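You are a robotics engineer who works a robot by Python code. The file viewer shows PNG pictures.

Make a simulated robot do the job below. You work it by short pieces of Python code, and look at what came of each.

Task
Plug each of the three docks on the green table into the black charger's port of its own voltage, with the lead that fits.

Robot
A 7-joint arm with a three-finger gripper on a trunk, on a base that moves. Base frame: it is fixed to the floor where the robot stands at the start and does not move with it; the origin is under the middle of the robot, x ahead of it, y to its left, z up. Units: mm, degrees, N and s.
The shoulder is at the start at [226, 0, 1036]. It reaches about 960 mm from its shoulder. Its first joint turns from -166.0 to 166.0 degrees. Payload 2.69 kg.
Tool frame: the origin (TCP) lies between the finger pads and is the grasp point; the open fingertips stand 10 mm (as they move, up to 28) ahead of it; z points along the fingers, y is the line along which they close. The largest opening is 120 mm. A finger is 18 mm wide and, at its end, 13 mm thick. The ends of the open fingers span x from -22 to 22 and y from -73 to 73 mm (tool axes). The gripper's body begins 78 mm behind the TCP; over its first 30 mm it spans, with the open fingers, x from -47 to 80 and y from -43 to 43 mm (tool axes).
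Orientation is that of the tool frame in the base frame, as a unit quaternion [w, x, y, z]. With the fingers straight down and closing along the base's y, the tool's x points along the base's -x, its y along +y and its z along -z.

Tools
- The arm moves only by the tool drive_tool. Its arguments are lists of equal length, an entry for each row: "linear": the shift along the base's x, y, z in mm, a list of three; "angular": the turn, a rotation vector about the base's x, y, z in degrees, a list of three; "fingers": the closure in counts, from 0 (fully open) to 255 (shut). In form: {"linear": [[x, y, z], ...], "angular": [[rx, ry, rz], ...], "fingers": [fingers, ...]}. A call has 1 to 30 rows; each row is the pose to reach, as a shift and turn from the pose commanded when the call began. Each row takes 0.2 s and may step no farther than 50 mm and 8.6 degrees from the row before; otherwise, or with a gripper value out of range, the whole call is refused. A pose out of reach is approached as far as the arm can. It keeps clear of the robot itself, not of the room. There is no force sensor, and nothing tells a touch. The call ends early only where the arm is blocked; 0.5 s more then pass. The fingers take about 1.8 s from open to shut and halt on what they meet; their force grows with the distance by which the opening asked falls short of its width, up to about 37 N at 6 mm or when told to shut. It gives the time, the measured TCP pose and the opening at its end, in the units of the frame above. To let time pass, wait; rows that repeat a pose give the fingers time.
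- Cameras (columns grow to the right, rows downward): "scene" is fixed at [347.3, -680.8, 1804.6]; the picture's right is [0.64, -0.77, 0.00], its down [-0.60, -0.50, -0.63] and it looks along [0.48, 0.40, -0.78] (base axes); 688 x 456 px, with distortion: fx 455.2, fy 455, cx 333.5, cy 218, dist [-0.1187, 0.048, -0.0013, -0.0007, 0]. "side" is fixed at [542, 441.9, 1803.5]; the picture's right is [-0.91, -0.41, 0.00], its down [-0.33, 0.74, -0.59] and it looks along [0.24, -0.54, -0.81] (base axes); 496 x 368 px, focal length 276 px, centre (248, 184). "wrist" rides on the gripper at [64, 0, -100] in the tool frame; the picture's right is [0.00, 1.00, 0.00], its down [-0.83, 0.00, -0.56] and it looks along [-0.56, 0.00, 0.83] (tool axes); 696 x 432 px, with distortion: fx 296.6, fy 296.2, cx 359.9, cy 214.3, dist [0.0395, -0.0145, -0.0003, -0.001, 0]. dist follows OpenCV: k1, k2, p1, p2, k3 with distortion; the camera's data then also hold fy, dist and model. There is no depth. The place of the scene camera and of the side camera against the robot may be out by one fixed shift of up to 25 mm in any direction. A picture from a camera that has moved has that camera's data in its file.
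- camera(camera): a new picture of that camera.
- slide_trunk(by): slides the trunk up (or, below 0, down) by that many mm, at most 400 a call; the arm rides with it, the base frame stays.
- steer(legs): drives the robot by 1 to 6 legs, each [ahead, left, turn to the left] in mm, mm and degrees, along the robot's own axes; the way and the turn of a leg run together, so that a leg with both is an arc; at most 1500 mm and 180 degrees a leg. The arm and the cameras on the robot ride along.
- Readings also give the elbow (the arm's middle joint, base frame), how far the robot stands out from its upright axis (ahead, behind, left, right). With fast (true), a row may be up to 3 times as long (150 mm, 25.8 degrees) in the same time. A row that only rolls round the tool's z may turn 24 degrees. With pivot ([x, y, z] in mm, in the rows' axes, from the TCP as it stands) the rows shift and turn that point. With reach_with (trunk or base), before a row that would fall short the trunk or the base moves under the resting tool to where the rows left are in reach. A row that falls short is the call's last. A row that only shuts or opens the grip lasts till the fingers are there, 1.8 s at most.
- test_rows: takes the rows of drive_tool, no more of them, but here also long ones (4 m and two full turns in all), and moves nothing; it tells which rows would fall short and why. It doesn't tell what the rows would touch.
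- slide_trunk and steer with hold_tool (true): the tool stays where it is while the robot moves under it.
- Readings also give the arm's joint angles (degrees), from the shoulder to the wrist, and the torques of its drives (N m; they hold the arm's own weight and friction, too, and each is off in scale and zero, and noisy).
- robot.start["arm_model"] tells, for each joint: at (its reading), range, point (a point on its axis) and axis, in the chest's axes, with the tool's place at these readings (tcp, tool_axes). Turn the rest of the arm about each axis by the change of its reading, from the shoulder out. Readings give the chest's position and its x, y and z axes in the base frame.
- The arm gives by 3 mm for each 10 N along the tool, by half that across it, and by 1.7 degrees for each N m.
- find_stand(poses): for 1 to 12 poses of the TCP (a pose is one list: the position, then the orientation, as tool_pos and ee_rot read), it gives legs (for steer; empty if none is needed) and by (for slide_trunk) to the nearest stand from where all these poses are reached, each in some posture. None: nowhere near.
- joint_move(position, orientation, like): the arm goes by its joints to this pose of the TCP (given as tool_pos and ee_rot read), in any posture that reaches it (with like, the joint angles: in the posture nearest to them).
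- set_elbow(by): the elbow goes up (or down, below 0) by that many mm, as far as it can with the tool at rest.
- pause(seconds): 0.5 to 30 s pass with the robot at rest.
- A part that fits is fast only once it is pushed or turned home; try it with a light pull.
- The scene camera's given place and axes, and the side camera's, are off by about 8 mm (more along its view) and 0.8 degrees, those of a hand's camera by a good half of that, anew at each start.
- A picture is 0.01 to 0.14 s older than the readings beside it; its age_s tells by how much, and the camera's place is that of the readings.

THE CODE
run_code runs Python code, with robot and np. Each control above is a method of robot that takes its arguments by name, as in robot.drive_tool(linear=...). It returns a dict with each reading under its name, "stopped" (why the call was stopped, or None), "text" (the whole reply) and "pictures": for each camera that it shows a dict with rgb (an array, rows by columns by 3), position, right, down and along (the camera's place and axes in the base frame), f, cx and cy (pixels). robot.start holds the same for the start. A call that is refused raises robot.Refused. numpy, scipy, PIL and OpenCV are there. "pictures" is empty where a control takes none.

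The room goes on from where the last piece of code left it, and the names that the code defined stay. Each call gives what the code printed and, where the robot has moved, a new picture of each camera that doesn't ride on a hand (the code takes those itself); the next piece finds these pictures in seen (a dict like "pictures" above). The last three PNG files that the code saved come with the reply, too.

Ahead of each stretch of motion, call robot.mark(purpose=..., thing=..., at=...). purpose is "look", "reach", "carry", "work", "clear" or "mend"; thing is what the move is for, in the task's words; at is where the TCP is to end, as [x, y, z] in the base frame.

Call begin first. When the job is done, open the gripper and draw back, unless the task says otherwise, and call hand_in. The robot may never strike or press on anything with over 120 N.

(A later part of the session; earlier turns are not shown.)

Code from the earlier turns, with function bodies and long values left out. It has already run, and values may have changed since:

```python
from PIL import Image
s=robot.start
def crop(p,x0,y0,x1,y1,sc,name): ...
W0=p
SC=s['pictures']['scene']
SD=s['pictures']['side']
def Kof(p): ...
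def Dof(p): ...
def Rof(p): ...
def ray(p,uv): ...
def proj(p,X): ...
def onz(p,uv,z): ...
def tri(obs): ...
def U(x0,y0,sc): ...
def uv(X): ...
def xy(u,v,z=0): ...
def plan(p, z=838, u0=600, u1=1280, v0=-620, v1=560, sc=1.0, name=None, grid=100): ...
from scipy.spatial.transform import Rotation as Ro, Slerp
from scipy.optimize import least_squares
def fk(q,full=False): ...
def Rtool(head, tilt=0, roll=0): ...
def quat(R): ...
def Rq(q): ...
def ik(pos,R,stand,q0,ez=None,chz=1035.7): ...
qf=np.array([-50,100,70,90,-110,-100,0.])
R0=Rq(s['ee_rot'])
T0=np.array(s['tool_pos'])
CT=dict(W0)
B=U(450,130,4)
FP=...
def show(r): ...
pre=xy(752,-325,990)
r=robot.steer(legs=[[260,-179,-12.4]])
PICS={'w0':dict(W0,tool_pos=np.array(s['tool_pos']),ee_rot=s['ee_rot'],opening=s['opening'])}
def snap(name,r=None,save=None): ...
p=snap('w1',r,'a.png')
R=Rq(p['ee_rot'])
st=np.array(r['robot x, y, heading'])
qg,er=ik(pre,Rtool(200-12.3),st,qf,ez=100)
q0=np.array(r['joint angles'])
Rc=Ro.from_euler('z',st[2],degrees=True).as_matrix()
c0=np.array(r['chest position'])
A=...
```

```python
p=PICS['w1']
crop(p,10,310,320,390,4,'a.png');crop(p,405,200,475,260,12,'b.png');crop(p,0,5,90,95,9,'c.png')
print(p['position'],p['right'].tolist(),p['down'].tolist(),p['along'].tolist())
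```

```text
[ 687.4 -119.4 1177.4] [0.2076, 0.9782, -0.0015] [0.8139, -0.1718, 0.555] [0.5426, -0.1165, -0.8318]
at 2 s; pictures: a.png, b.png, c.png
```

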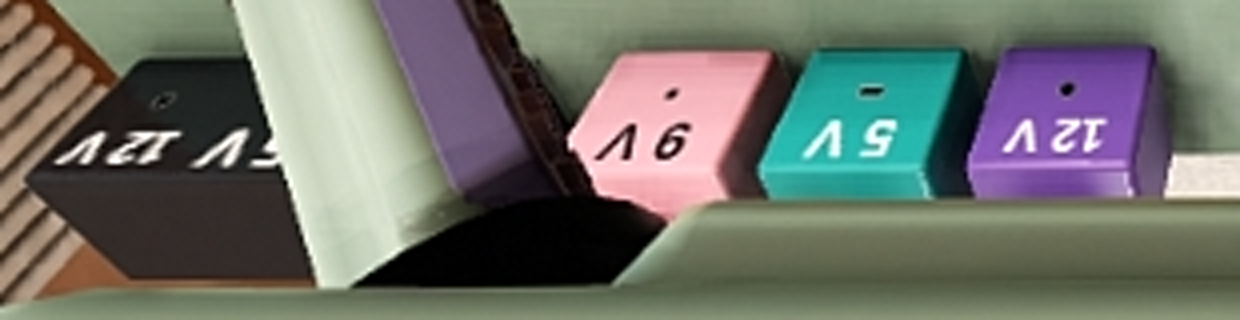

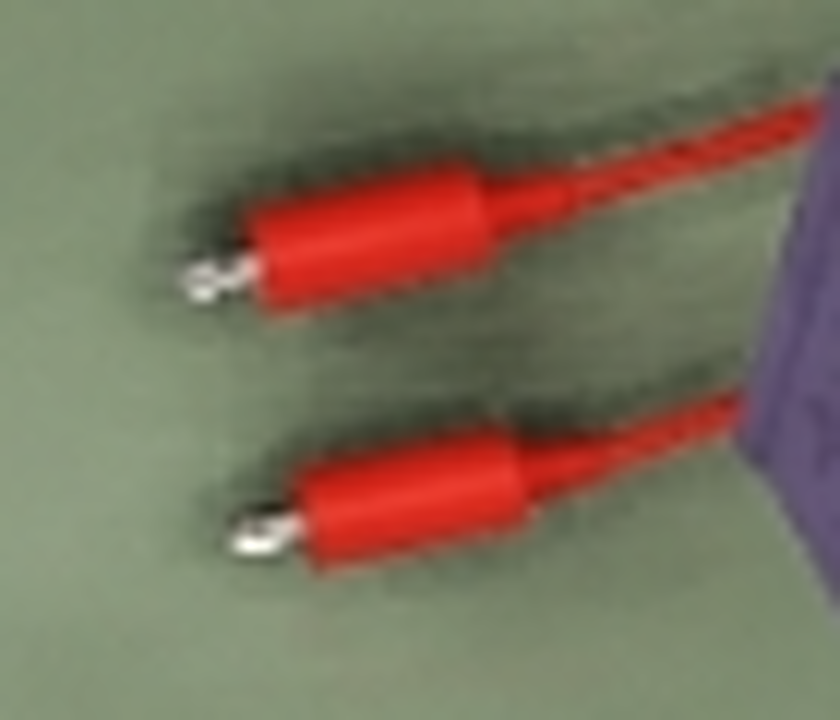

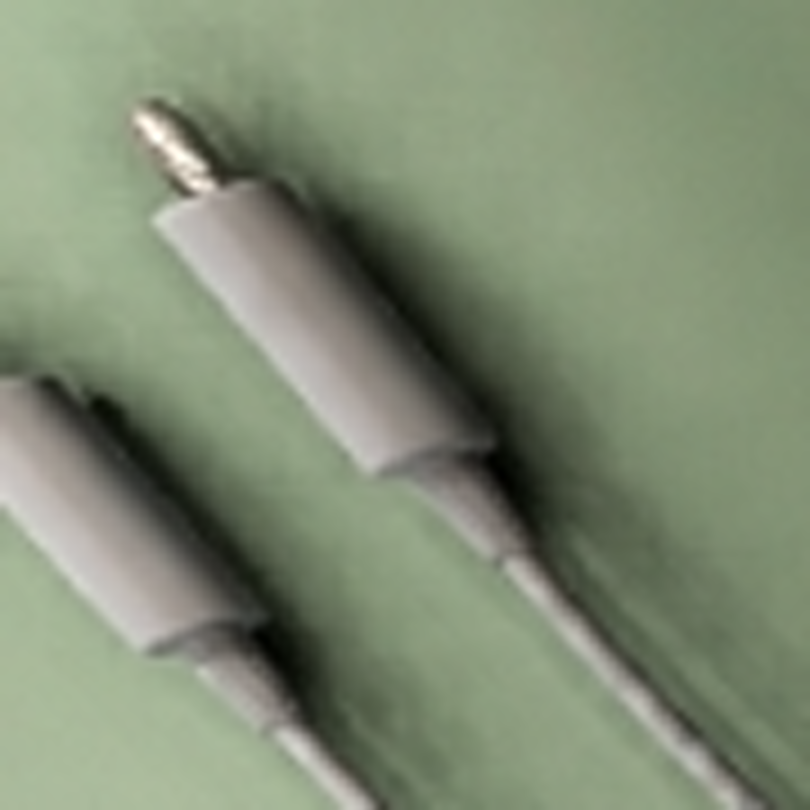

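```python
robot.mark(purpose='reach',thing='grey lead',at=pre.tolist())
try:
    r=robot.joint_move(position=pre.tolist(),orientation=quat(Rtool(200-12.3)),like=qg.tolist());show(r)
    CP=pre.copy();CR=Rtool(200-12.3)
    p=snap('g1',r,'a.png')
except robot.Refused as ex:
    print('refused',ex)
```

```text
None | t 7.8 uvz [ 751.5 -325.1  989.9] pos [665.0, -477.7, 989.9] open 120.1 q [-33.2, 100.7, 60.1, 132.1, -118.6, -103.8, 54.7] base [239.8, -206.8, -12.3]
  head(table) -160.13 z axis [0.0021, -0.0019, -1.0]
at 8 s; pictures: scene, side, a.png
```

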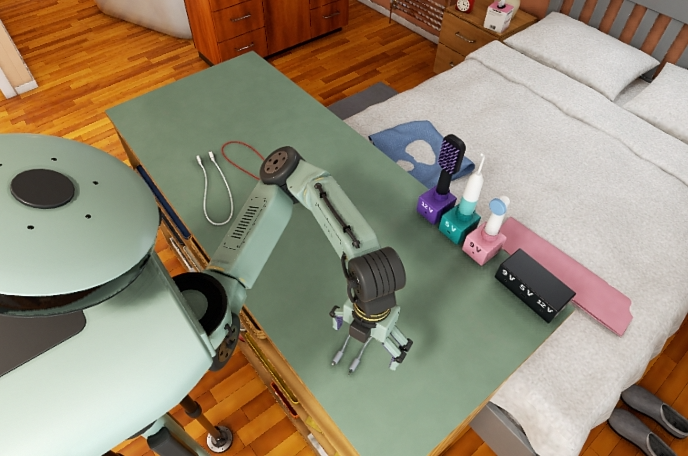

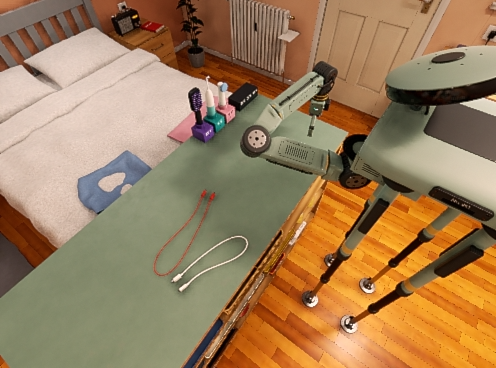

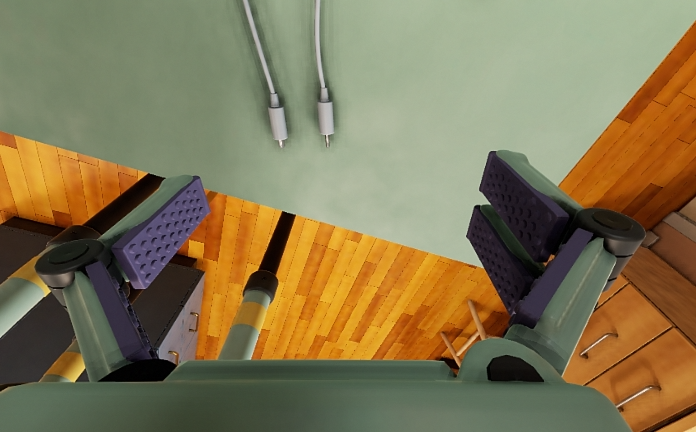

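```python
p=PICS['g1']
crop(p,255,80,355,160,11,'a.png')
R=Rq(p['ee_rot']);print(R.T@(p['position']-p['tool_pos']));print(np.array2string(Rof(p)@R,precision=4))
print(CR.T@(p['position']-CP));print(np.array2string(Rof(p)@CR,precision=4))
```

```text
[ 62.5   0.5 -99. ]
[[ 0.0093  1.      0.0003]
 [-0.831   0.0079 -0.5561]
 [-0.5561  0.0049  0.8311]]
[ 61.8   0.3 -99. ]
[[ 0.0069  1.     -0.0018]
 [-0.8321  0.0048 -0.5546]
 [-0.5546  0.0053  0.8321]]
at 8 s; pictures: a.png
```

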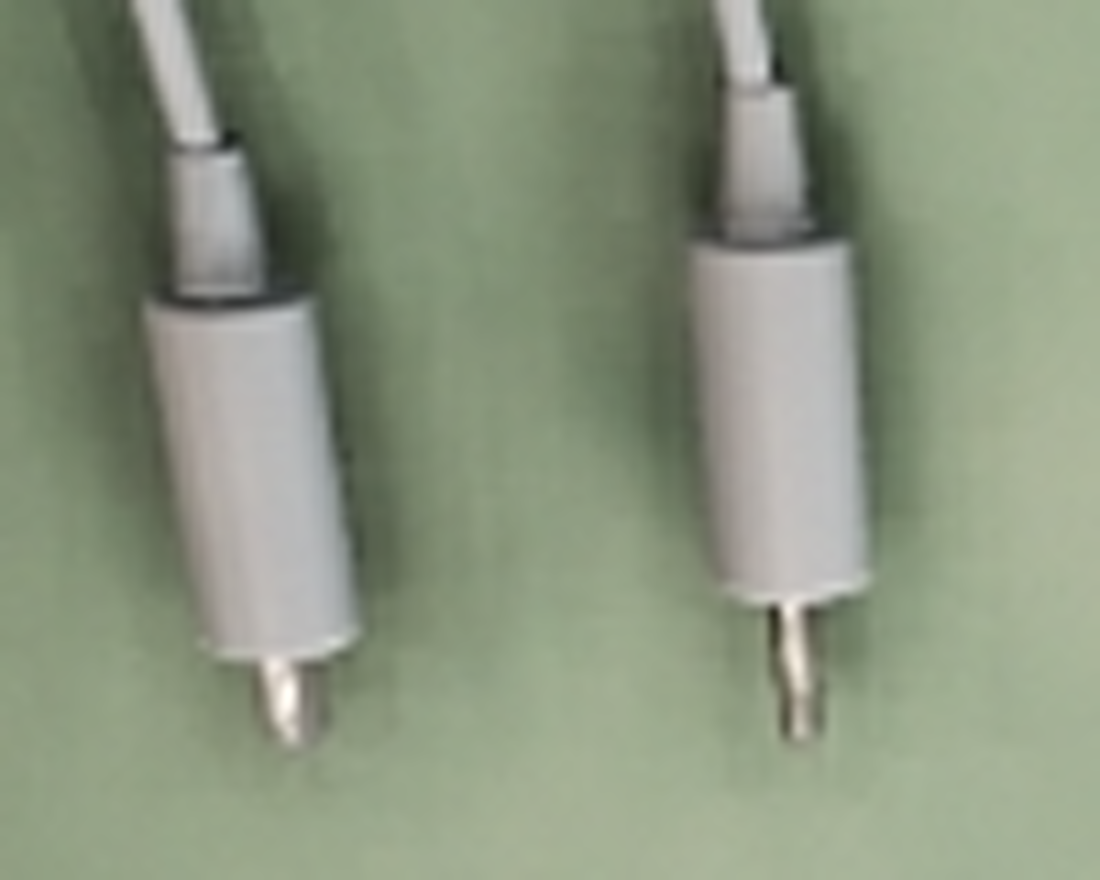

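```python
np.set_printoptions(precision=2,suppress=True,linewidth=160)
MR0=np.array([[0.006,1,0],[-0.8314,0.005,-0.5556],[-0.5556,0.0035,0.8314]]);u_,_,v_=np.linalg.svd(MR0);MR0=u_@v_
MT0=np.array([64,0,-99.5])
KW=Kof(W0);DW=Dof(W0)
def pose_est(p):
    # tool pose from tool reading and camera reading (and command, if known)
    R1=Rq(p['ee_rot']);R2=Rof(p).T@MR0
    Rs=[R1,R2]+([p['CR']] if 'CR' in p else [])
    R=Ro.from_matrix(np.array(Rs)).mean().as_matrix()
    Ts=[p['tool_pos'],p['position']-R@MT0]+([p['CP']]*2 if 'CP' in p else [])
    return np.mean(Ts,0),R
PICS['g1']['CP']=CP.copy();PICS['g1']['CR']=CR.copy()
OBS=[] # (pic, point, uv, sigma)
def add(pic,UU,d,sig=0.5):
    for k,q in d.items(): OBS.append((pic,k,UU(*q),sig))
add('w1',U(0,5,9),{'Atip':(147,108),'Afront':(212,202),'Arear':(435,460),'Arel':(512,556),'Brear':(208,636),'Brel':(283,723)},0.8)
add('g1',U(255,80,11),{'Atip':(298,745),'Afront':(282,640),'Arear':(230,303),'Arel':(207,150),'Btip':(799,740),'Bfront':(795,583),'Brear':(771,245),'Brel':(760,88)})
add('w1',U(405,200,12),{'rn':(372,240),'rf':(412,500)})
add('w0',U(205,240,5),{'rn':(112,510),'rf':(141,572),'wn':(1098,369),'wf':(1034,435)})
add('w1',U(10,310,4),{'d12':(1067,89),'d5':(871,91),'d9':(671,94),'c12':(163,100)})
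add('SC',U(180,125,6),{'rn':(742,457),'rf':(795,405),'wn':(114,209),'wf':(188,184)})
add('SD',U(140,180,8),{'rn':(581,131),'rf':(511,111),'wn':(344,862),'wf':(296,782)})
add('SC',U(315,280,9),{'Atip':(160,760),'Afront':(178,740),'Arear':(236,650),'Btip':(305,850),'Bfront':(330,810),'Brear':(388,712)},0.8)
add('SD',U(175,65,7),{'Atip':(950,648),'Btip':(958,603),'d12':(240,496),'d5':(319,424),'d9':(393,363)},0.8)
add('SC',U(410,170,6),{'d12':(95,255),'d5':(232,373),'d9':(379,496),'c9':(573,662),'c5':(677,752),'c12':(787,843)})
def cam_at(T,R,mt,mR):
    Rc=mR@R.T
    return dict(position=T+R@mt,right=Rc[0],down=Rc[1],along=Rc[2],f=KW[0,0],fy=KW[1,1],cx=KW[0,2],cy=KW[1,2],dist=DW)
def fproj(c,X):
    x=np.array([c['right'],c['down'],c['along']])@(np.array(X)-c['position']);a,b=x[0]/x[2],x[1]/x[2]
    k1,k2,p1,p2,k3=Dof(c);r2=a*a+b*b;g=1+k1*r2+k2*r2*r2
    return np.array([c['f']*(a*g+2*p1*a*b+p2*(r2+2*a*a))+c['cx'],c.get('fy',c['f'])*(b*g+p1*(r2+2*b*b)+2*p2*a*b)+c['cy']])
FIX={'SC':SC,'SD':SD};CAM={};PT={};POSE={}
def BA(extra=None,verbose=True):
    global MT,MR,FW
    pics=sorted({o[0] for o in OBS});names=sorted({o[1] for o in OBS})
    base={k:pose_est(PICS[k]) for k in pics if k not in FIX}
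    def cams(x):
        mt=MT0+x[:3];mR=Ro.from_rotvec(np.radians(x[3:6])).as_matrix()@MR0;C={};PS={}
        for i,k in enumerate(pics):
            y=x[8+6*i:14+6*i];dR=Ro.from_rotvec(np.radians(y[3:])).as_matrix()
            if k in FIX:
                c=dict(FIX[k]);Rc=Rof(c)@dR.T;c.update(position=c['position']+y[:3],right=Rc[0],down=Rc[1],along=Rc[2])
            else:
                T,R=base[k];PS[k]=(T+y[:3],dR@R);c=cam_at(T+y[:3],dR@R,mt,mR)
            C[k]=c
        return mt,mR,C,PS
    n0=8+6*len(pics);x0=np.zeros(n0+3*len(names));_,_,C,_=cams(x0)
    for j,n in enumerate(names):
        ob=[(C[o[0]],o[2]) for o in OBS if o[1]==n]
        x0[n0+3*j:n0+3*j+3]=PT[n] if n in PT else (tri(ob)[0] if len(ob)>1 else onz(*ob[0],850))
    def res(x,det=False):
        mt,mR,C,PS=cams(x);Pn={n:x[n0+3*j:n0+3*j+3] for j,n in enumerate(names)}
        r=[x[:3]/5,x[3:6]/0.5,x[6:8]/[1.0,1.0]]
        for i,k in enumerate(pics):
            y=x[8+6*i:14+6*i];r.append(y/([15]*3+[.8]*3 if k in FIX else [.5]*3+[.08]*3))
        ct=cam_at(np.zeros(3),np.eye(3),mt,mR)
        fr=[(fproj(ct,(X[0],np.sign(X[1])*(60+x[6]),10+x[7]))-q)/1.2 for X,q in FP];r+=fr
        ro=[(fproj(C[k],Pn[n])-q)/sg for k,n,q,sg in OBS];r+=ro
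        r.append((x[n0:]-x0[n0:])/300)
        if extra: r.append(np.array(extra(Pn)))
        if det: return mt,mR,C,PS,Pn,fr,ro
        return np.concatenate(r)
    o=least_squares(res,x0,loss='soft_l1',f_scale=2)
    MT,MR,C,PS,Pn,fr,ro=res(o.x,True);CAM.update(C);PT.update(Pn);POSE.update(PS)
    for k in C: CAM[k]['rgb']=(FIX[k] if k in FIX else PICS[k])['rgb']
    sd=np.sqrt(np.diag(np.linalg.inv(o.jac.T@o.jac)))
    print('mount',MT,o.x[3:8],'sd',sd[:8],'cost',o.cost)
    if verbose:
        print('finger res',np.round(fr,1).tolist())
        for j,n in enumerate(names): print(n,uv(Pn[n]),sd[n0+3*j:n0+3*j+3],[(ob[0],np.round(rr*ob[3],1).tolist()) for ob,rr in zip(OBS,ro) if ob[1]==n])
        for i,k in enumerate(pics): print(k,o.x[8+6*i:14+6*i])
def ex1(P):
    z=np.array([P[k][2] for k in ['Atip','Afront','Arear','Arel','Btip','Bfront','Brear','Brel','rn','rf']])
    zz=np.array([P[k][2] for k in ['d12','d5','d9']]);zc=np.array([P[k][2] for k in ['c12','c5','c9']])
    return np.r_[(z-z.mean())/0.7,(zz-zz.mean())/0.5,(zc-zc.mean())/0.5]
BA(ex1)
```

```text
mount [  67.3     7.07 -104.56] [ 0.1  -0.34  0.41  0.41  0.17] sd [0.79 0.77 1.48 0.18 0.27 0.13 0.59 0.99] cost 9.173405282205582
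finger res [[0.7, -0.1], [-0.6, 0.3], [-0.0, -0.5], [-0.3, 0.3], [0.3, 0.2], [-0.1, -0.0]]
Afront [ 711.78 -277.2   847.46] [0.73 0.64 2.34] [('w1', [0.5, 0.0]), ('g1', [0.1, 0.2]), ('SC', [0.3, -0.4])]
Arear [ 735.49 -268.13  847.2 ] [0.67 0.62 2.34] [('w1', [-0.3, -0.3]), ('g1', [-0.0, -0.2]), ('SC', [-0.2, 0.3])]
Arel [ 745.15 -264.61  847.29] [0.65 0.62 2.33] [('w1', [0.1, 0.0]), ('g1', [0.0, 0.0])]
Atip [ 703.76 -279.95  847.2 ] [0.75 0.64 2.33] [('w1', [0.1, 0.4]), ('g1', [-0.1, 0.1]), ('SC', [0.1, 0.5]), ('SD', [-0.0, 0.0])]
Bfront [ 730.25 -312.69  847.11] [0.81 0.73 2.42] [('g1', [0.0, 0.1]), ('SC', [0.2, -0.6])]
Brear [ 753.66 -303.6   847.23] [0.71 0.67 2.42] [('w1', [-0.6, -0.4]), ('g1', [-0.1, -0.4]), ('SC', [-0.5, 0.8])]
Brel [ 763.21 -299.98  847.32] [0.69 0.66 2.42] [('w1', [0.2, 0.1]), ('g1', [0.0, 0.1])]
Btip [ 718.44 -316.72  847.21] [0.85 0.75 2.42] [('g1', [0.1, 0.0]), ('SC', [-0.2, -0.4]), ('SD', [-0.1, 0.2])]
c12 [1162.46 -483.12  865.18] [2.82 3.21 4.33] [('w1', [0.0, 0.1]), ('SC', [-0.0, 0.1])]
c5 [1160.53 -429.43  865.18] [3.41 2.9  4.39] [('SC', [0.0, 0.0])]
c9 [1160.01 -375.7   865.18] [3.44 2.66 4.39] [('SC', [0.0, 0.0])]
d12 [1156.52 -100.87  864.25] [2.82 1.83 3.5 ] [('w1', [-0.0, 0.0]), ('SD', [0.1, -0.0]), ('SC', [-0.0, -0.0])]
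d5 [1157.61 -185.38  864.25] [2.63 1.99 3.51] [('w1', [-0.1, -0.1]), ('SD', [-0.0, 0.3]), ('SC', [0.0, -0.2])]
d9 [1159.19 -270.29  864.32] [2.51 2.21 3.53] [('w1', [0.1, -0.1]), ('SD', [-0.1, -0.4]), ('SC', [0.1, 0.0])]
rf [963.98 156.09 847.32] [1.85 1.89 2.42] [('w1', [0.0, 0.0]), ('w0', [0.1, -0.0]), ('SC', [0.1, 0.1]), ('SD', [0.1, -0.2])]
rn [925.73 145.2  847.18] [1.64 1.78 2.4 ] [('w1', [-0.1, -0.2]), ('w0', [0.0, 0.2]), ('SC', [0.1, -0.1]), ('SD', [0.0, 0.1])]
wf [805.62 470.33 847.08] [3.15 2.43 2.84] [('w0', [0.0, 0.2]), ('SC', [0.1, 0.2]), ('SD', [0.0, 0.2])]
wn [767.56 481.54 844.56] [3.13 2.46 2.91] [('w0', [-0.0, -0.1]), ('SC', [-0.1, -0.1]), ('SD', [-0.1, -0.1])]
SC [-1.12 19.13 -1.94 -0.03 -0.22  0.4 ]
SD [-2.91  9.6  -1.62  0.54 -0.14 -0.25]
g1 [ 0.08 -0.05  0.04 -0.   -0.    0.  ]
w0 [ 0.1   0.05  0.09  0.   -0.03  0.02]
w1 [-0.17 -0.03 -0.13  0.    0.03 -0.01]
at 8 s; pictures: none, as the robot has not moved
```

```python
from scipy.interpolate import PchipInterpolator
CF=0
def cnt(w): return int(round(255*(1-w/120.)))
def RT(h,tilt=0,roll=0): return Rtool(h-12.3,tilt,roll)
def send(Ps,Rs,Fs,test=False,**kw):
    global CP,CR,CF,r
    for i in range(0,len(Ps),30):
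        P_,R_,F_=Ps[i:i+30],Rs[i:i+30],Fs[i:i+30]
        a=dict(linear=[np.round(p-CP,3).tolist() for p in P_],angular=[np.round(np.degrees(Ro.from_matrix(R@CR.T).as_rotvec()),4).tolist() for R in R_],fingers=[int(round(f)) for f in F_])
        if test:
            print(robot.test_rows(**a)['text']);return
        r=robot.drive_tool(**a,**kw);CP=np.array(P_[-1]);CR=R_[-1];CF=int(round(F_[-1]))
        if r['stopped']: print('STOPPED',r['text']);break
    show(r);return r
def ease(n):
    t=np.arange(1,n+1)/n;return 0.5*t+0.5*(3*t*t-2*t**3)
def go(P,R=None,F=None,n=None,test=False,hold=0,**kw):
    R=CR if R is None else R;F=CF if F is None else F;P=np.array(P,float)
    rv=Ro.from_matrix(R@CR.T).as_rotvec()
    if n is None: n=int(max(2,np.ceil(np.linalg.norm(P-CP)/30),np.ceil(np.degrees(np.linalg.norm(rv))/6)))
    e=ease(n)
    Ps=[CP+(P-CP)*t for t in e];Rs=[Ro.from_rotvec(rv*t).as_matrix()@CR for t in e];Fs=[CF+(F-CF)*t for t in np.arange(1,n+1)/n]
    return send(Ps+[Ps[-1]]*hold,Rs+[Rs[-1]]*hold,Fs+[F]*hold,test,**kw)
def shot(name,save=None):
    p=snap(name,r,save);p['CP']=CP.copy();p['CR']=CR.copy();p['q']=r['joint angles']
    T,R=pose_est(p);c=cam_at(T,R,MT,MR);c['rgb']=p['rgb'];CAM[name]=c;POSE[name]=(T,R);return c
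def toolcam(): return cam_at(np.zeros(3),np.eye(3),MT,MR)
G=xy(752.6,-304.0,870)
robot.mark(purpose='reach',thing='grey lead, thin plug',at=G.tolist())
go(xy(752.6,-304.0,905),RT(-158.8),cnt(30),n=7)
c=shot('g2','a.png');crop(c,230,90,460,280,4,'b.png')
```

```text
None | t 9.6 uvz [ 752.84 -304.92  903.7 ] pos [670.6, -458.3, 903.7] open 30.4 q [-40.3, 99.3, 72.9, 140.2, -109.4, -93.6, 56.9] base [239.7, -206.8, -12.3]
  head(table) -158.75 z axis [-0.0043, 0.0037, -1.0]
at 10 s; pictures: scene, side, a.png, b.png
```

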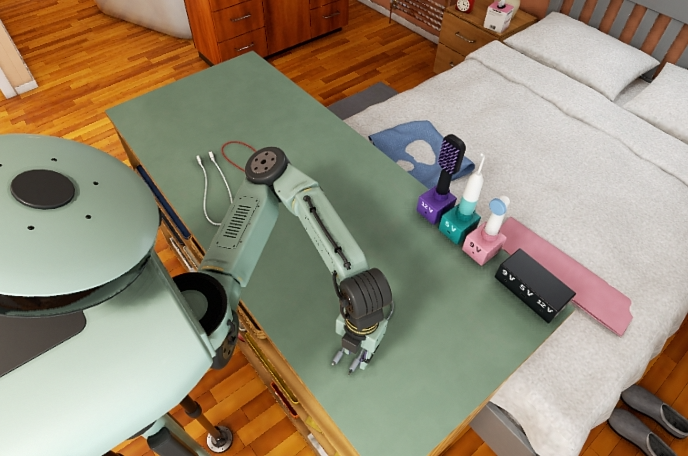

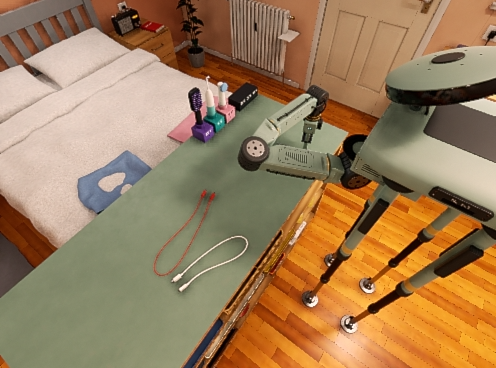

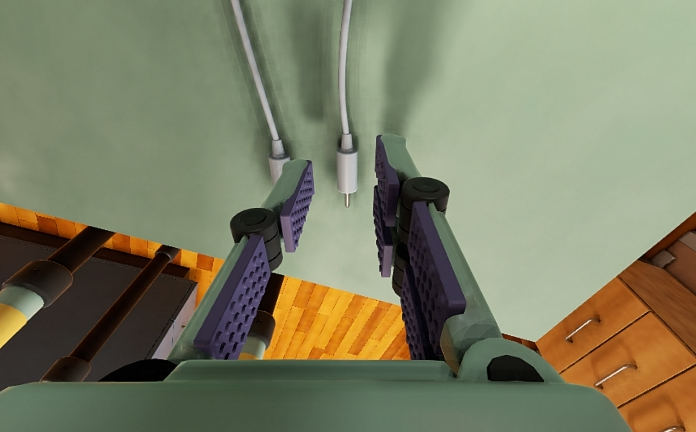

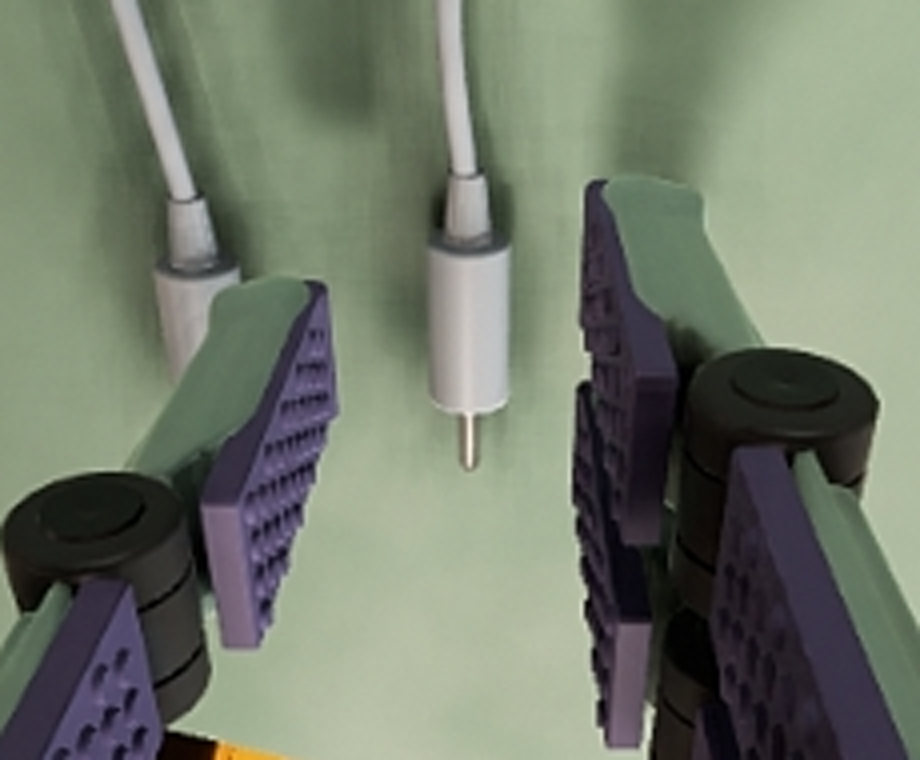

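```python
c=CAM['g2'];crop(c,290,120,410,230,9,'a.png')
UU=U(230,90,4)
add('g2',UU,{'Btip':(470,468),'Bfront':(469,396),'Brear':(468,244),'Brel':(466,177),'Arear':(196,267),'Arel':(186,200)},0.4)
BA(ex1)
ct=toolcam()
for y,q in [(-15.2,UU(326,284)),(-15.2,UU(339,414)),(15.2,UU(586,184)),(15.2,UU(582,333)),(15.2,UU(577,385)),(15.2,UU(573,500))]:
    o,d=ray(ct,q);print([o+d*(z-o[2])/d[2] for z in (27.5,)])
print(np.linalg.norm(PT['Btip']-PT['Bfront']),np.linalg.norm(PT['Brear']-PT['Bfront']))
```

```text
mount [  67.2     6.59 -104.72] [ 0.02 -0.5   0.4   0.43  0.18] sd [0.77 0.64 1.46 0.17 0.21 0.13 0.59 0.99] cost 11.3065639442699
finger res [[0.7, -0.1], [-0.6, 0.4], [-0.0, -0.4], [-0.3, 0.3], [0.3, 0.2], [-0.1, -0.1]]
Afront [ 711.83 -277.54  846.03] [0.71 0.56 1.92] [('w1', [0.5, -0.0]), ('g1', [0.1, 0.2]), ('SC', [0.2, -0.4])]
Arear [ 735.67 -268.44  845.72] [0.62 0.48 1.9 ] [('w1', [-0.3, -0.2]), ('g1', [0.1, -0.3]), ('SC', [-0.2, 0.3]), ('g2', [-0.0, 0.1])]
Arel [ 745.22 -264.84  845.9 ] [0.59 0.49 1.91] [('w1', [0.0, -0.1]), ('g1', [0.0, 0.1]), ('g2', [0.0, -0.1])]
Atip [ 703.79 -280.31  845.77] [0.73 0.56 1.92] [('w1', [0.0, 0.3]), ('g1', [-0.1, 0.1]), ('SC', [0.1, 0.5]), ('SD', [0.0, 0.1])]
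Bfront [ 730.51 -313.05  845.49] [0.76 0.51 1.97] [('g1', [-0.0, -0.2]), ('SC', [0.2, -0.7]), ('g2', [0.0, 0.2])]
Brear [ 754.03 -303.96  845.66] [0.65 0.48 1.97] [('w1', [-0.5, -0.2]), ('g1', [-0.0, -0.6]), ('SC', [-0.5, 0.7]), ('g2', [-0.0, 0.1])]
Brel [ 763.35 -300.21  845.88] [0.62 0.48 1.98] [('w1', [0.1, -0.0]), ('g1', [-0.2, 0.1]), ('g2', [0.1, -0.1])]
Btip [ 718.5  -317.64  845.98] [0.82 0.53 1.96] [('g1', [0.5, 0.3]), ('SC', [-0.1, -0.3]), ('SD', [0.0, 0.2]), ('g2', [-0.2, -0.2])]
c12 [1164.12 -483.63  862.49] [2.49 3.13 3.51] [('w1', [0.0, 0.1]), ('SC', [-0.0, 0.1])]
c5 [1162.26 -429.77  862.49] [3.1  2.83 3.58] [('SC', [-0.0, 0.0])]
c9 [1161.76 -375.86  862.49] [3.11 2.62 3.58] [('SC', [-0.0, 0.0])]
d12 [1157.95 -100.43  862.21] [2.48 1.81 2.95] [('w1', [-0.0, 0.0]), ('SD', [0.1, -0.0]), ('SC', [-0.0, -0.0])]
d5 [1158.97 -185.14  862.2 ] [2.34 1.97 2.95] [('w1', [-0.1, -0.1]), ('SD', [-0.0, 0.3]), ('SC', [0.0, -0.2])]
d9 [1160.49 -270.2   862.25] [2.25 2.19 2.96] [('w1', [0.0, -0.1]), ('SD', [-0.1, -0.4]), ('SC', [0.0, 0.0])]
rf [964.58 157.24 845.86] [1.68 1.6  1.99] [('w1', [-0.0, -0.0]), ('w0', [0.1, 0.0]), ('SC', [0.0, 0.1]), ('SD', [0.0, -0.2])]
rn [926.23 146.28 845.73] [1.49 1.51 1.97] [('w1', [-0.1, -0.2]), ('w0', [0.0, 0.2]), ('SC', [0.0, -0.1]), ('SD', [-0.0, 0.1])]
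wf [805.54 471.67 846.49] [3.13 2.05 2.77] [('w0', [0.0, 0.2]), ('SC', [0.1, 0.2]), ('SD', [0.1, 0.2])]
wn [767.41 482.85 844.04] [3.12 2.09 2.85] [('w0', [-0.0, -0.1]), ('SC', [-0.1, -0.1]), ('SD', [-0.1, -0.1])]
SC [-1.38 16.65 -1.73  0.06 -0.21  0.43]
SD [-1.97 10.86 -0.87  0.55 -0.08 -0.23]
g1 [ 0.28 -0.31 -0.05 -0.02 -0.02  0.01]
g2 [-0.18  0.27  0.1   0.01  0.   -0.01]
w0 [ 0.12  0.08  0.12  0.   -0.04  0.03]
w1 [-0.2  -0.07 -0.17 -0.    0.03 -0.02]
[array([  9.28, -15.22,  27.5 ])]
[array([ -8.52, -14.93,  27.5 ])]
[array([21.95, 15.2 , 27.5 ])]
[array([ 3.35, 15.6 , 27.5 ])]
[array([-3.86, 15.29, 27.5 ])]
[array([-21.33,  15.51,  27.5 ])]
12.870344124295073 25.21357609588469
at 10 s; pictures: a.png
```

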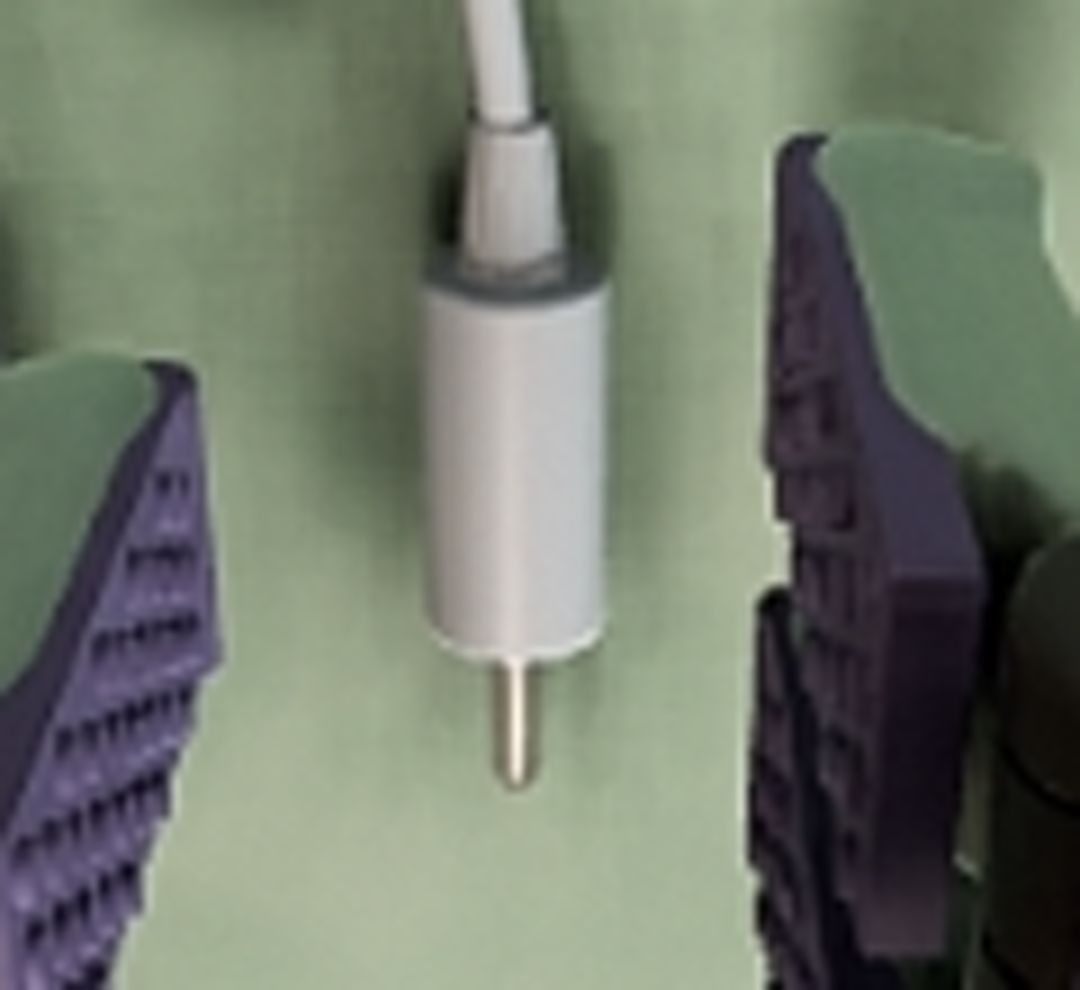

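```python
G=xy(752.5,-304.5,870)
robot.mark(purpose='reach',thing='grey lead, thin plug',at=G.tolist())
go(G,RT(-158.9),cnt(22),n=4)
c=shot('g3');crop(c,290,120,410,250,8,'a.png')
T,R=POSE['g3']
for k in ['Brel','Brear','Bfront','Btip']: print(k,R.T@(PT[k]-T),(fproj(c,PT[k])-[290,120]+.5)*8-.5)
print(r['joint torques'])
```

```text
None | t 11.2 uvz [ 752.58 -304.67  870.  ] pos [670.4, -458.0, 870.0] open 22.3 q [-40.4, 96.7, 78.5, 142.1, -103.1, -91.5, 56.2] base [239.8, -206.8, -12.3]
  head(table) -158.64 z axis [0.0003, -0.004, -1.0]
Brel [11.83 -0.43 24.1 ] [417.53 315.44]
Brear [ 1.79 -0.32 24.31] [422.67 469.49]
Bfront [-23.43  -0.36  24.5 ] [428.34 809.  ]
Btip [-36.29  -0.43  24.  ] [429.79 964.98]
[-1.03, 17.19, -8.98, -1.88, -0.03, -0.03, -0.01]
at 11 s; pictures: scene, side, a.png
```

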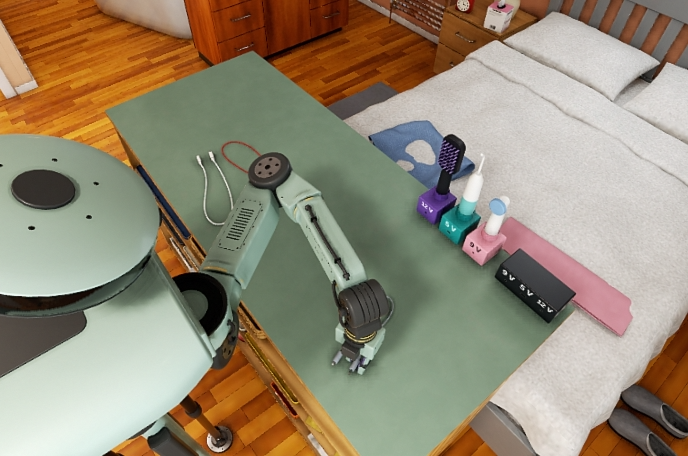

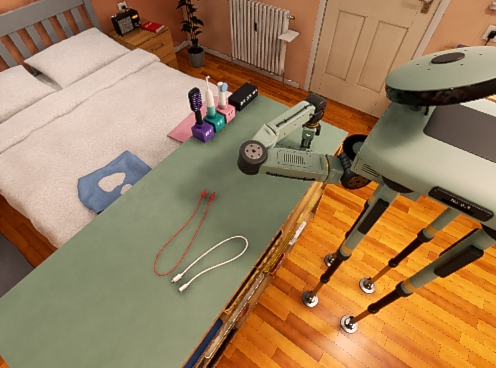

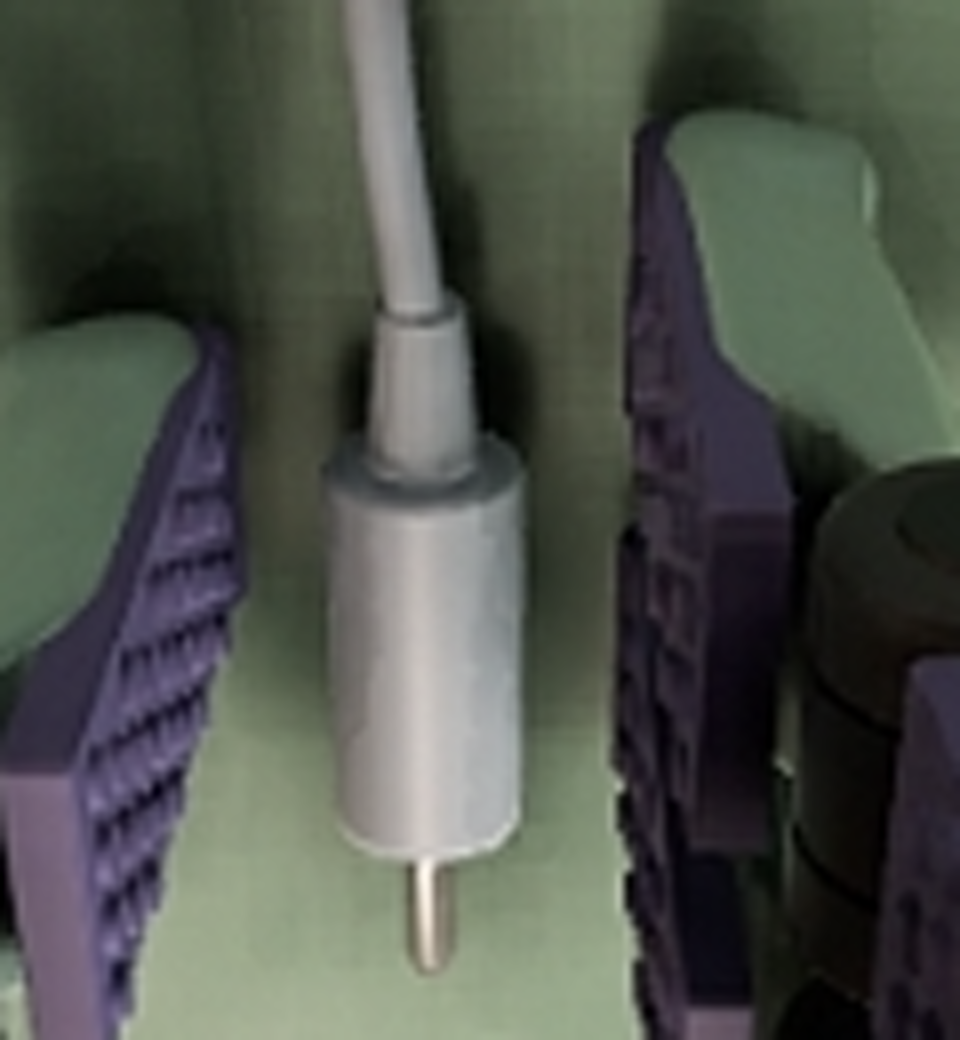

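```python
add('g3',U(290,120,8),{'Btip':(431,968),'Bfront':(429,818),'Brear':(425,472),'Brel':(420,310)},0.4)
BA(ex1,verbose=False)
T,R=POSE['g3']
for k in ['Brel','Brear','Bfront','Btip']: print(k,R.T@(PT[k]-T),uv(PT[k]))
G=xy(752.5,-304.5,869.2)
robot.mark(purpose='reach',thing='grey lead, thin plug',at=G.tolist())
send([G]*4,[CR]*4,[225,240,255,255])
c=shot('g4');crop(c,290,120,410,250,8,'a.png')
print(r['joint torques'])
```

```text
mount [  67.09    6.69 -104.56] [ 0.02 -0.46  0.41  0.35  0.17] sd [0.75 0.57 1.45 0.16 0.19 0.13 0.58 0.99] cost 13.508319532160687
Brel [12.06 -0.29 23.79] [ 763.5  -300.2   845.97]
Brear [ 1.91 -0.17 23.77] [ 754.07 -303.98  845.99]
Bfront [-23.31  -0.26  23.64] [ 730.54 -313.03  846.12]
Btip [-36.09  -0.32  23.47] [ 718.61 -317.6   846.3 ]
None | t 12.7 uvz [ 752.58 -304.67  869.8 ] pos [670.4, -458.0, 869.8] open 12.3 q [-40.4, 96.7, 78.5, 142.1, -103.0, -91.5, 56.2] base [239.8, -206.8, -12.3]
  head(table) -158.64 z axis [0.0003, -0.004, -1.0]
[-1.12, 17.25, -9.21, -1.99, 0.02, -0.06, 0.05]
at 13 s; pictures: scene, side, a.png
```

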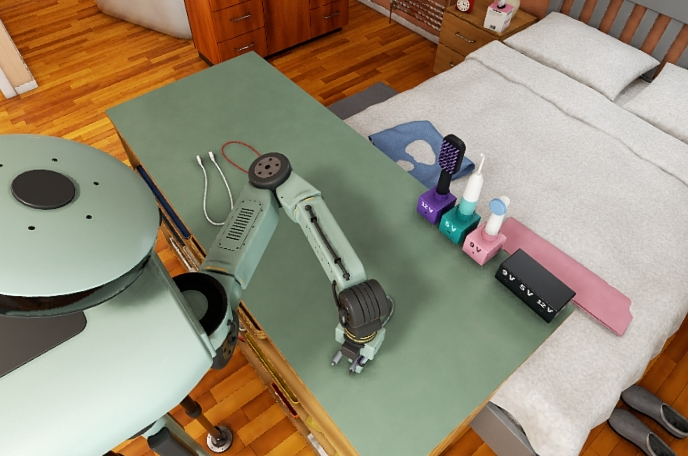

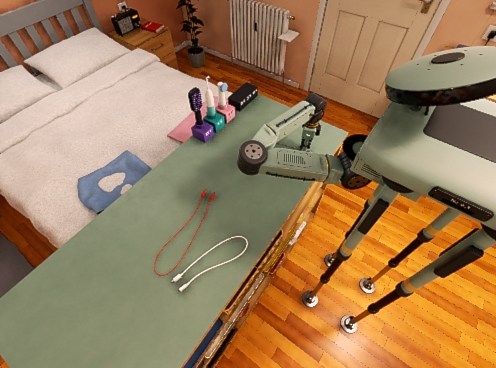

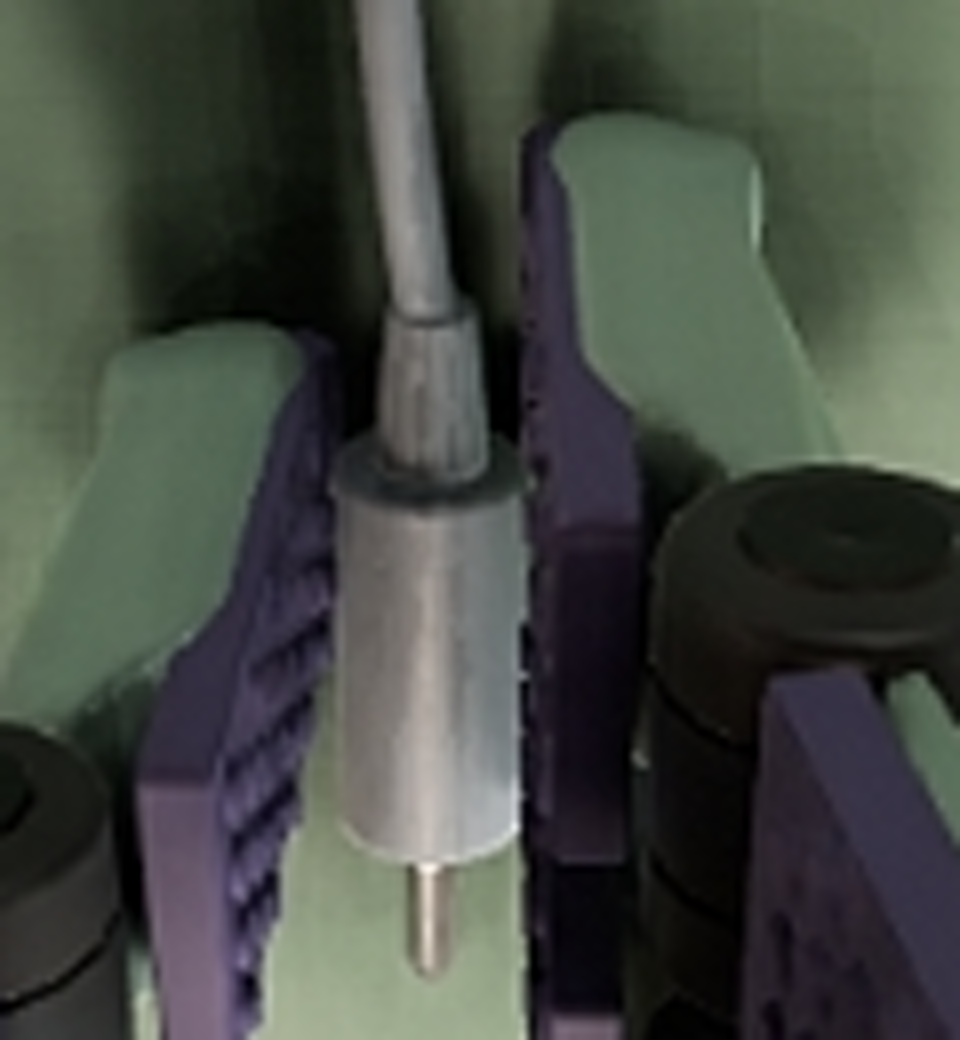

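```python
def head(R): return np.degrees(np.arctan2(-R[1,0],-R[0,0]))+12.3
def path(wps,h0=None,F=None,vmax=38,wmax=7.5,test=False,Fw=None,**kw):
    # wps: (u,v,z,heading[,tilt]) ; smooth spline from the commanded pose
    h=head(CR);h=h+360*np.round((wps[0][3]-h)/360) if h0 is None else h0
    Rrel=RT(h).T@CR;rv0=Ro.from_matrix(Rrel).as_rotvec()
    Wp=np.array([list(uv(CP))+[h,0]]+[list(w)+[0]*(5-len(w)) for w in wps],float)
    dd=np.diff(Wp,axis=0);sl=np.maximum(np.linalg.norm(dd[:,:3],axis=1)/vmax,np.linalg.norm(dd[:,3:],axis=1)/wmax);sl=np.maximum(sl,0.3)
    S=np.r_[0,np.cumsum(sl)];sp=PchipInterpolator(S,Wp)
    ss=np.linspace(0,S[-1],400);Y=sp(ss);dY=np.diff(Y,axis=0)
    L=np.r_[0,np.cumsum(np.maximum(np.maximum(np.linalg.norm(dY[:,:3],axis=1)/vmax,np.linalg.norm(dY[:,3:],axis=1)/wmax),1e-6))]
    n=int(np.ceil(L[-1]+2));w=np.ones(n);w[0]=w[-1]=0.35
    if n>4: w[1]=w[-2]=0.7
    e=np.cumsum(w)/w.sum();sq=np.interp(e*L[-1],L,ss);Y=sp(sq)
    Ps=[xy(*y[:3]) for y in Y];Rs=[RT(y[3],y[4])@Ro.from_rotvec(rv0*(1-t)).as_matrix() for y,t in zip(Y,e)]
    if Fw is not None: Fs=np.interp(sq,S,[CF]+list(Fw))
    else: Fs=CF+((CF if F is None else F)-CF)*e
    print('rows',n)
    return send(Ps,Rs,list(Fs),test,**kw)
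wp=[(755,-314,897,204),(810,-372,920,240),(895,-380,920,285),(970,-320,908,332),(1025,-271,895,360)]
path(wp,test=True)
robot.mark(purpose='carry',thing='grey lead, thin plug, to the 9 V dock',at=xy(1137,-270,886).tolist())
path(wp)
c=shot('g5','a.png');crop(c,270,150,430,380,4,'b.png')
```

```text
rows 24
every row is in reach
rows 24
None | t 17.9 uvz [1025.28 -270.6   896.4 ] pos [944.1, -482.8, 896.4] open 12.3 q [-34.6, 109.2, 94.0, 93.5, -109.1, -85.1, -57.4] base [239.8, -206.8, -12.3]
  head(table) 0.01 z axis [-0.002, 0.0002, -1.0]
at 18 s; pictures: scene, side, a.png, b.png
```

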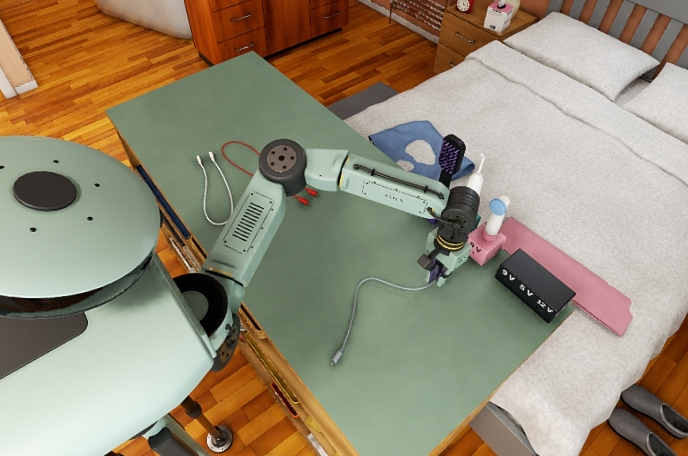

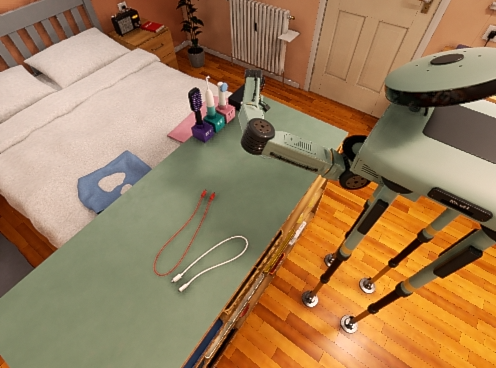

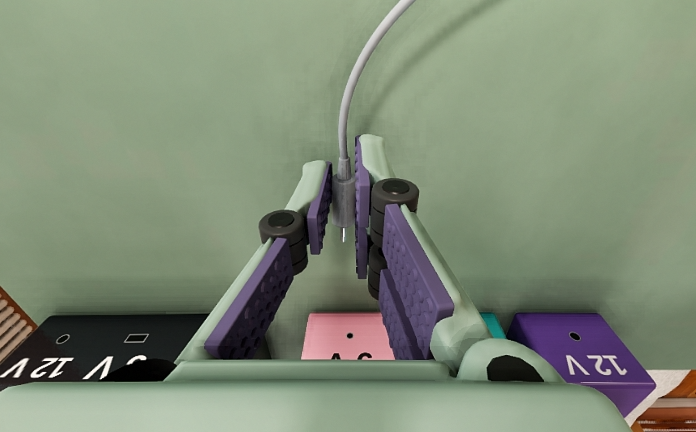

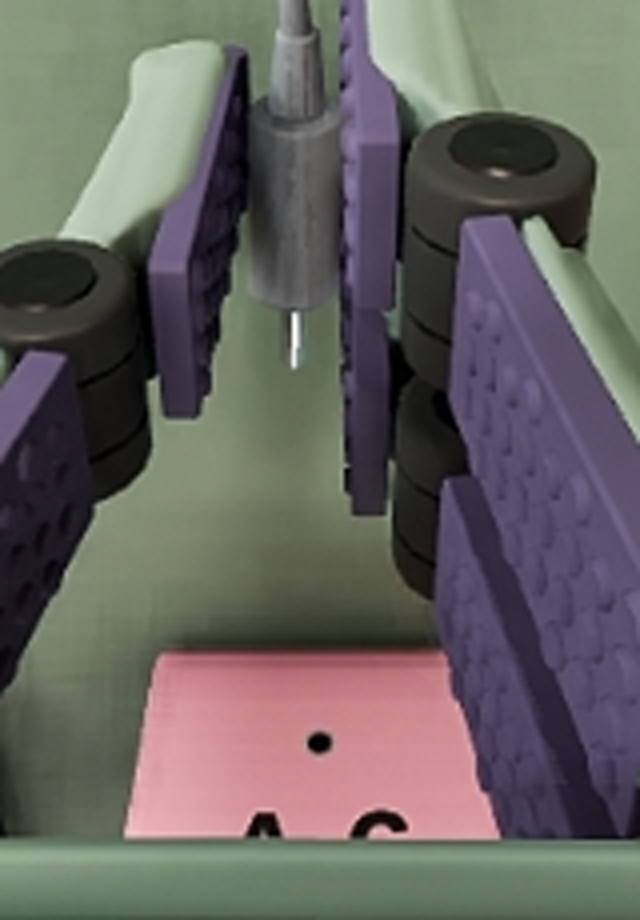

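```python
c=CAM['g5']
crop(c,20,305,220,385,6,'a.png');crop(c,480,305,660,390,6,'b.png');crop(c,290,120,410,250,8,'c.png')
def blob(c,q,rad=6,dark=True):
    im=c['rgb'].astype(float).sum(2);x,y=int(round(q[0])),int(round(q[1]))
    w=im[y-rad:y+rad+1,x-rad:x+rad+1];bg=np.median(np.r_[w[0],w[-1],w[:,0],w[:,-1]])
    d=(bg-w) if dark else (w-bg);d=np.clip(d/d.max()-0.15,0,0.7)
    Y,X=np.mgrid[y-rad:y+rad+1,x-rad:x+rad+1]
    return np.array([(d*X).sum(),(d*Y).sum()])/d.sum(),2*np.sqrt(d.sum()/0.7/np.pi)
for k in ['d9','d12','c5','c12']: print(k,fproj(c,PT[k]))
print(blob(c,(349.5,335.5)),blob(c,(575,336),9))
```

```text
d9 [347.42 334.78]
d12 [572.82 335.76]
c5 [132.66 336.92]
c12 [ 59.14 338.53]
(array([349.45, 335.27]), np.float64(5.568716743752862)) (array([574.53, 335.99]), np.float64(7.518309489990973))
at 18 s; pictures: a.png, b.png, c.png
```

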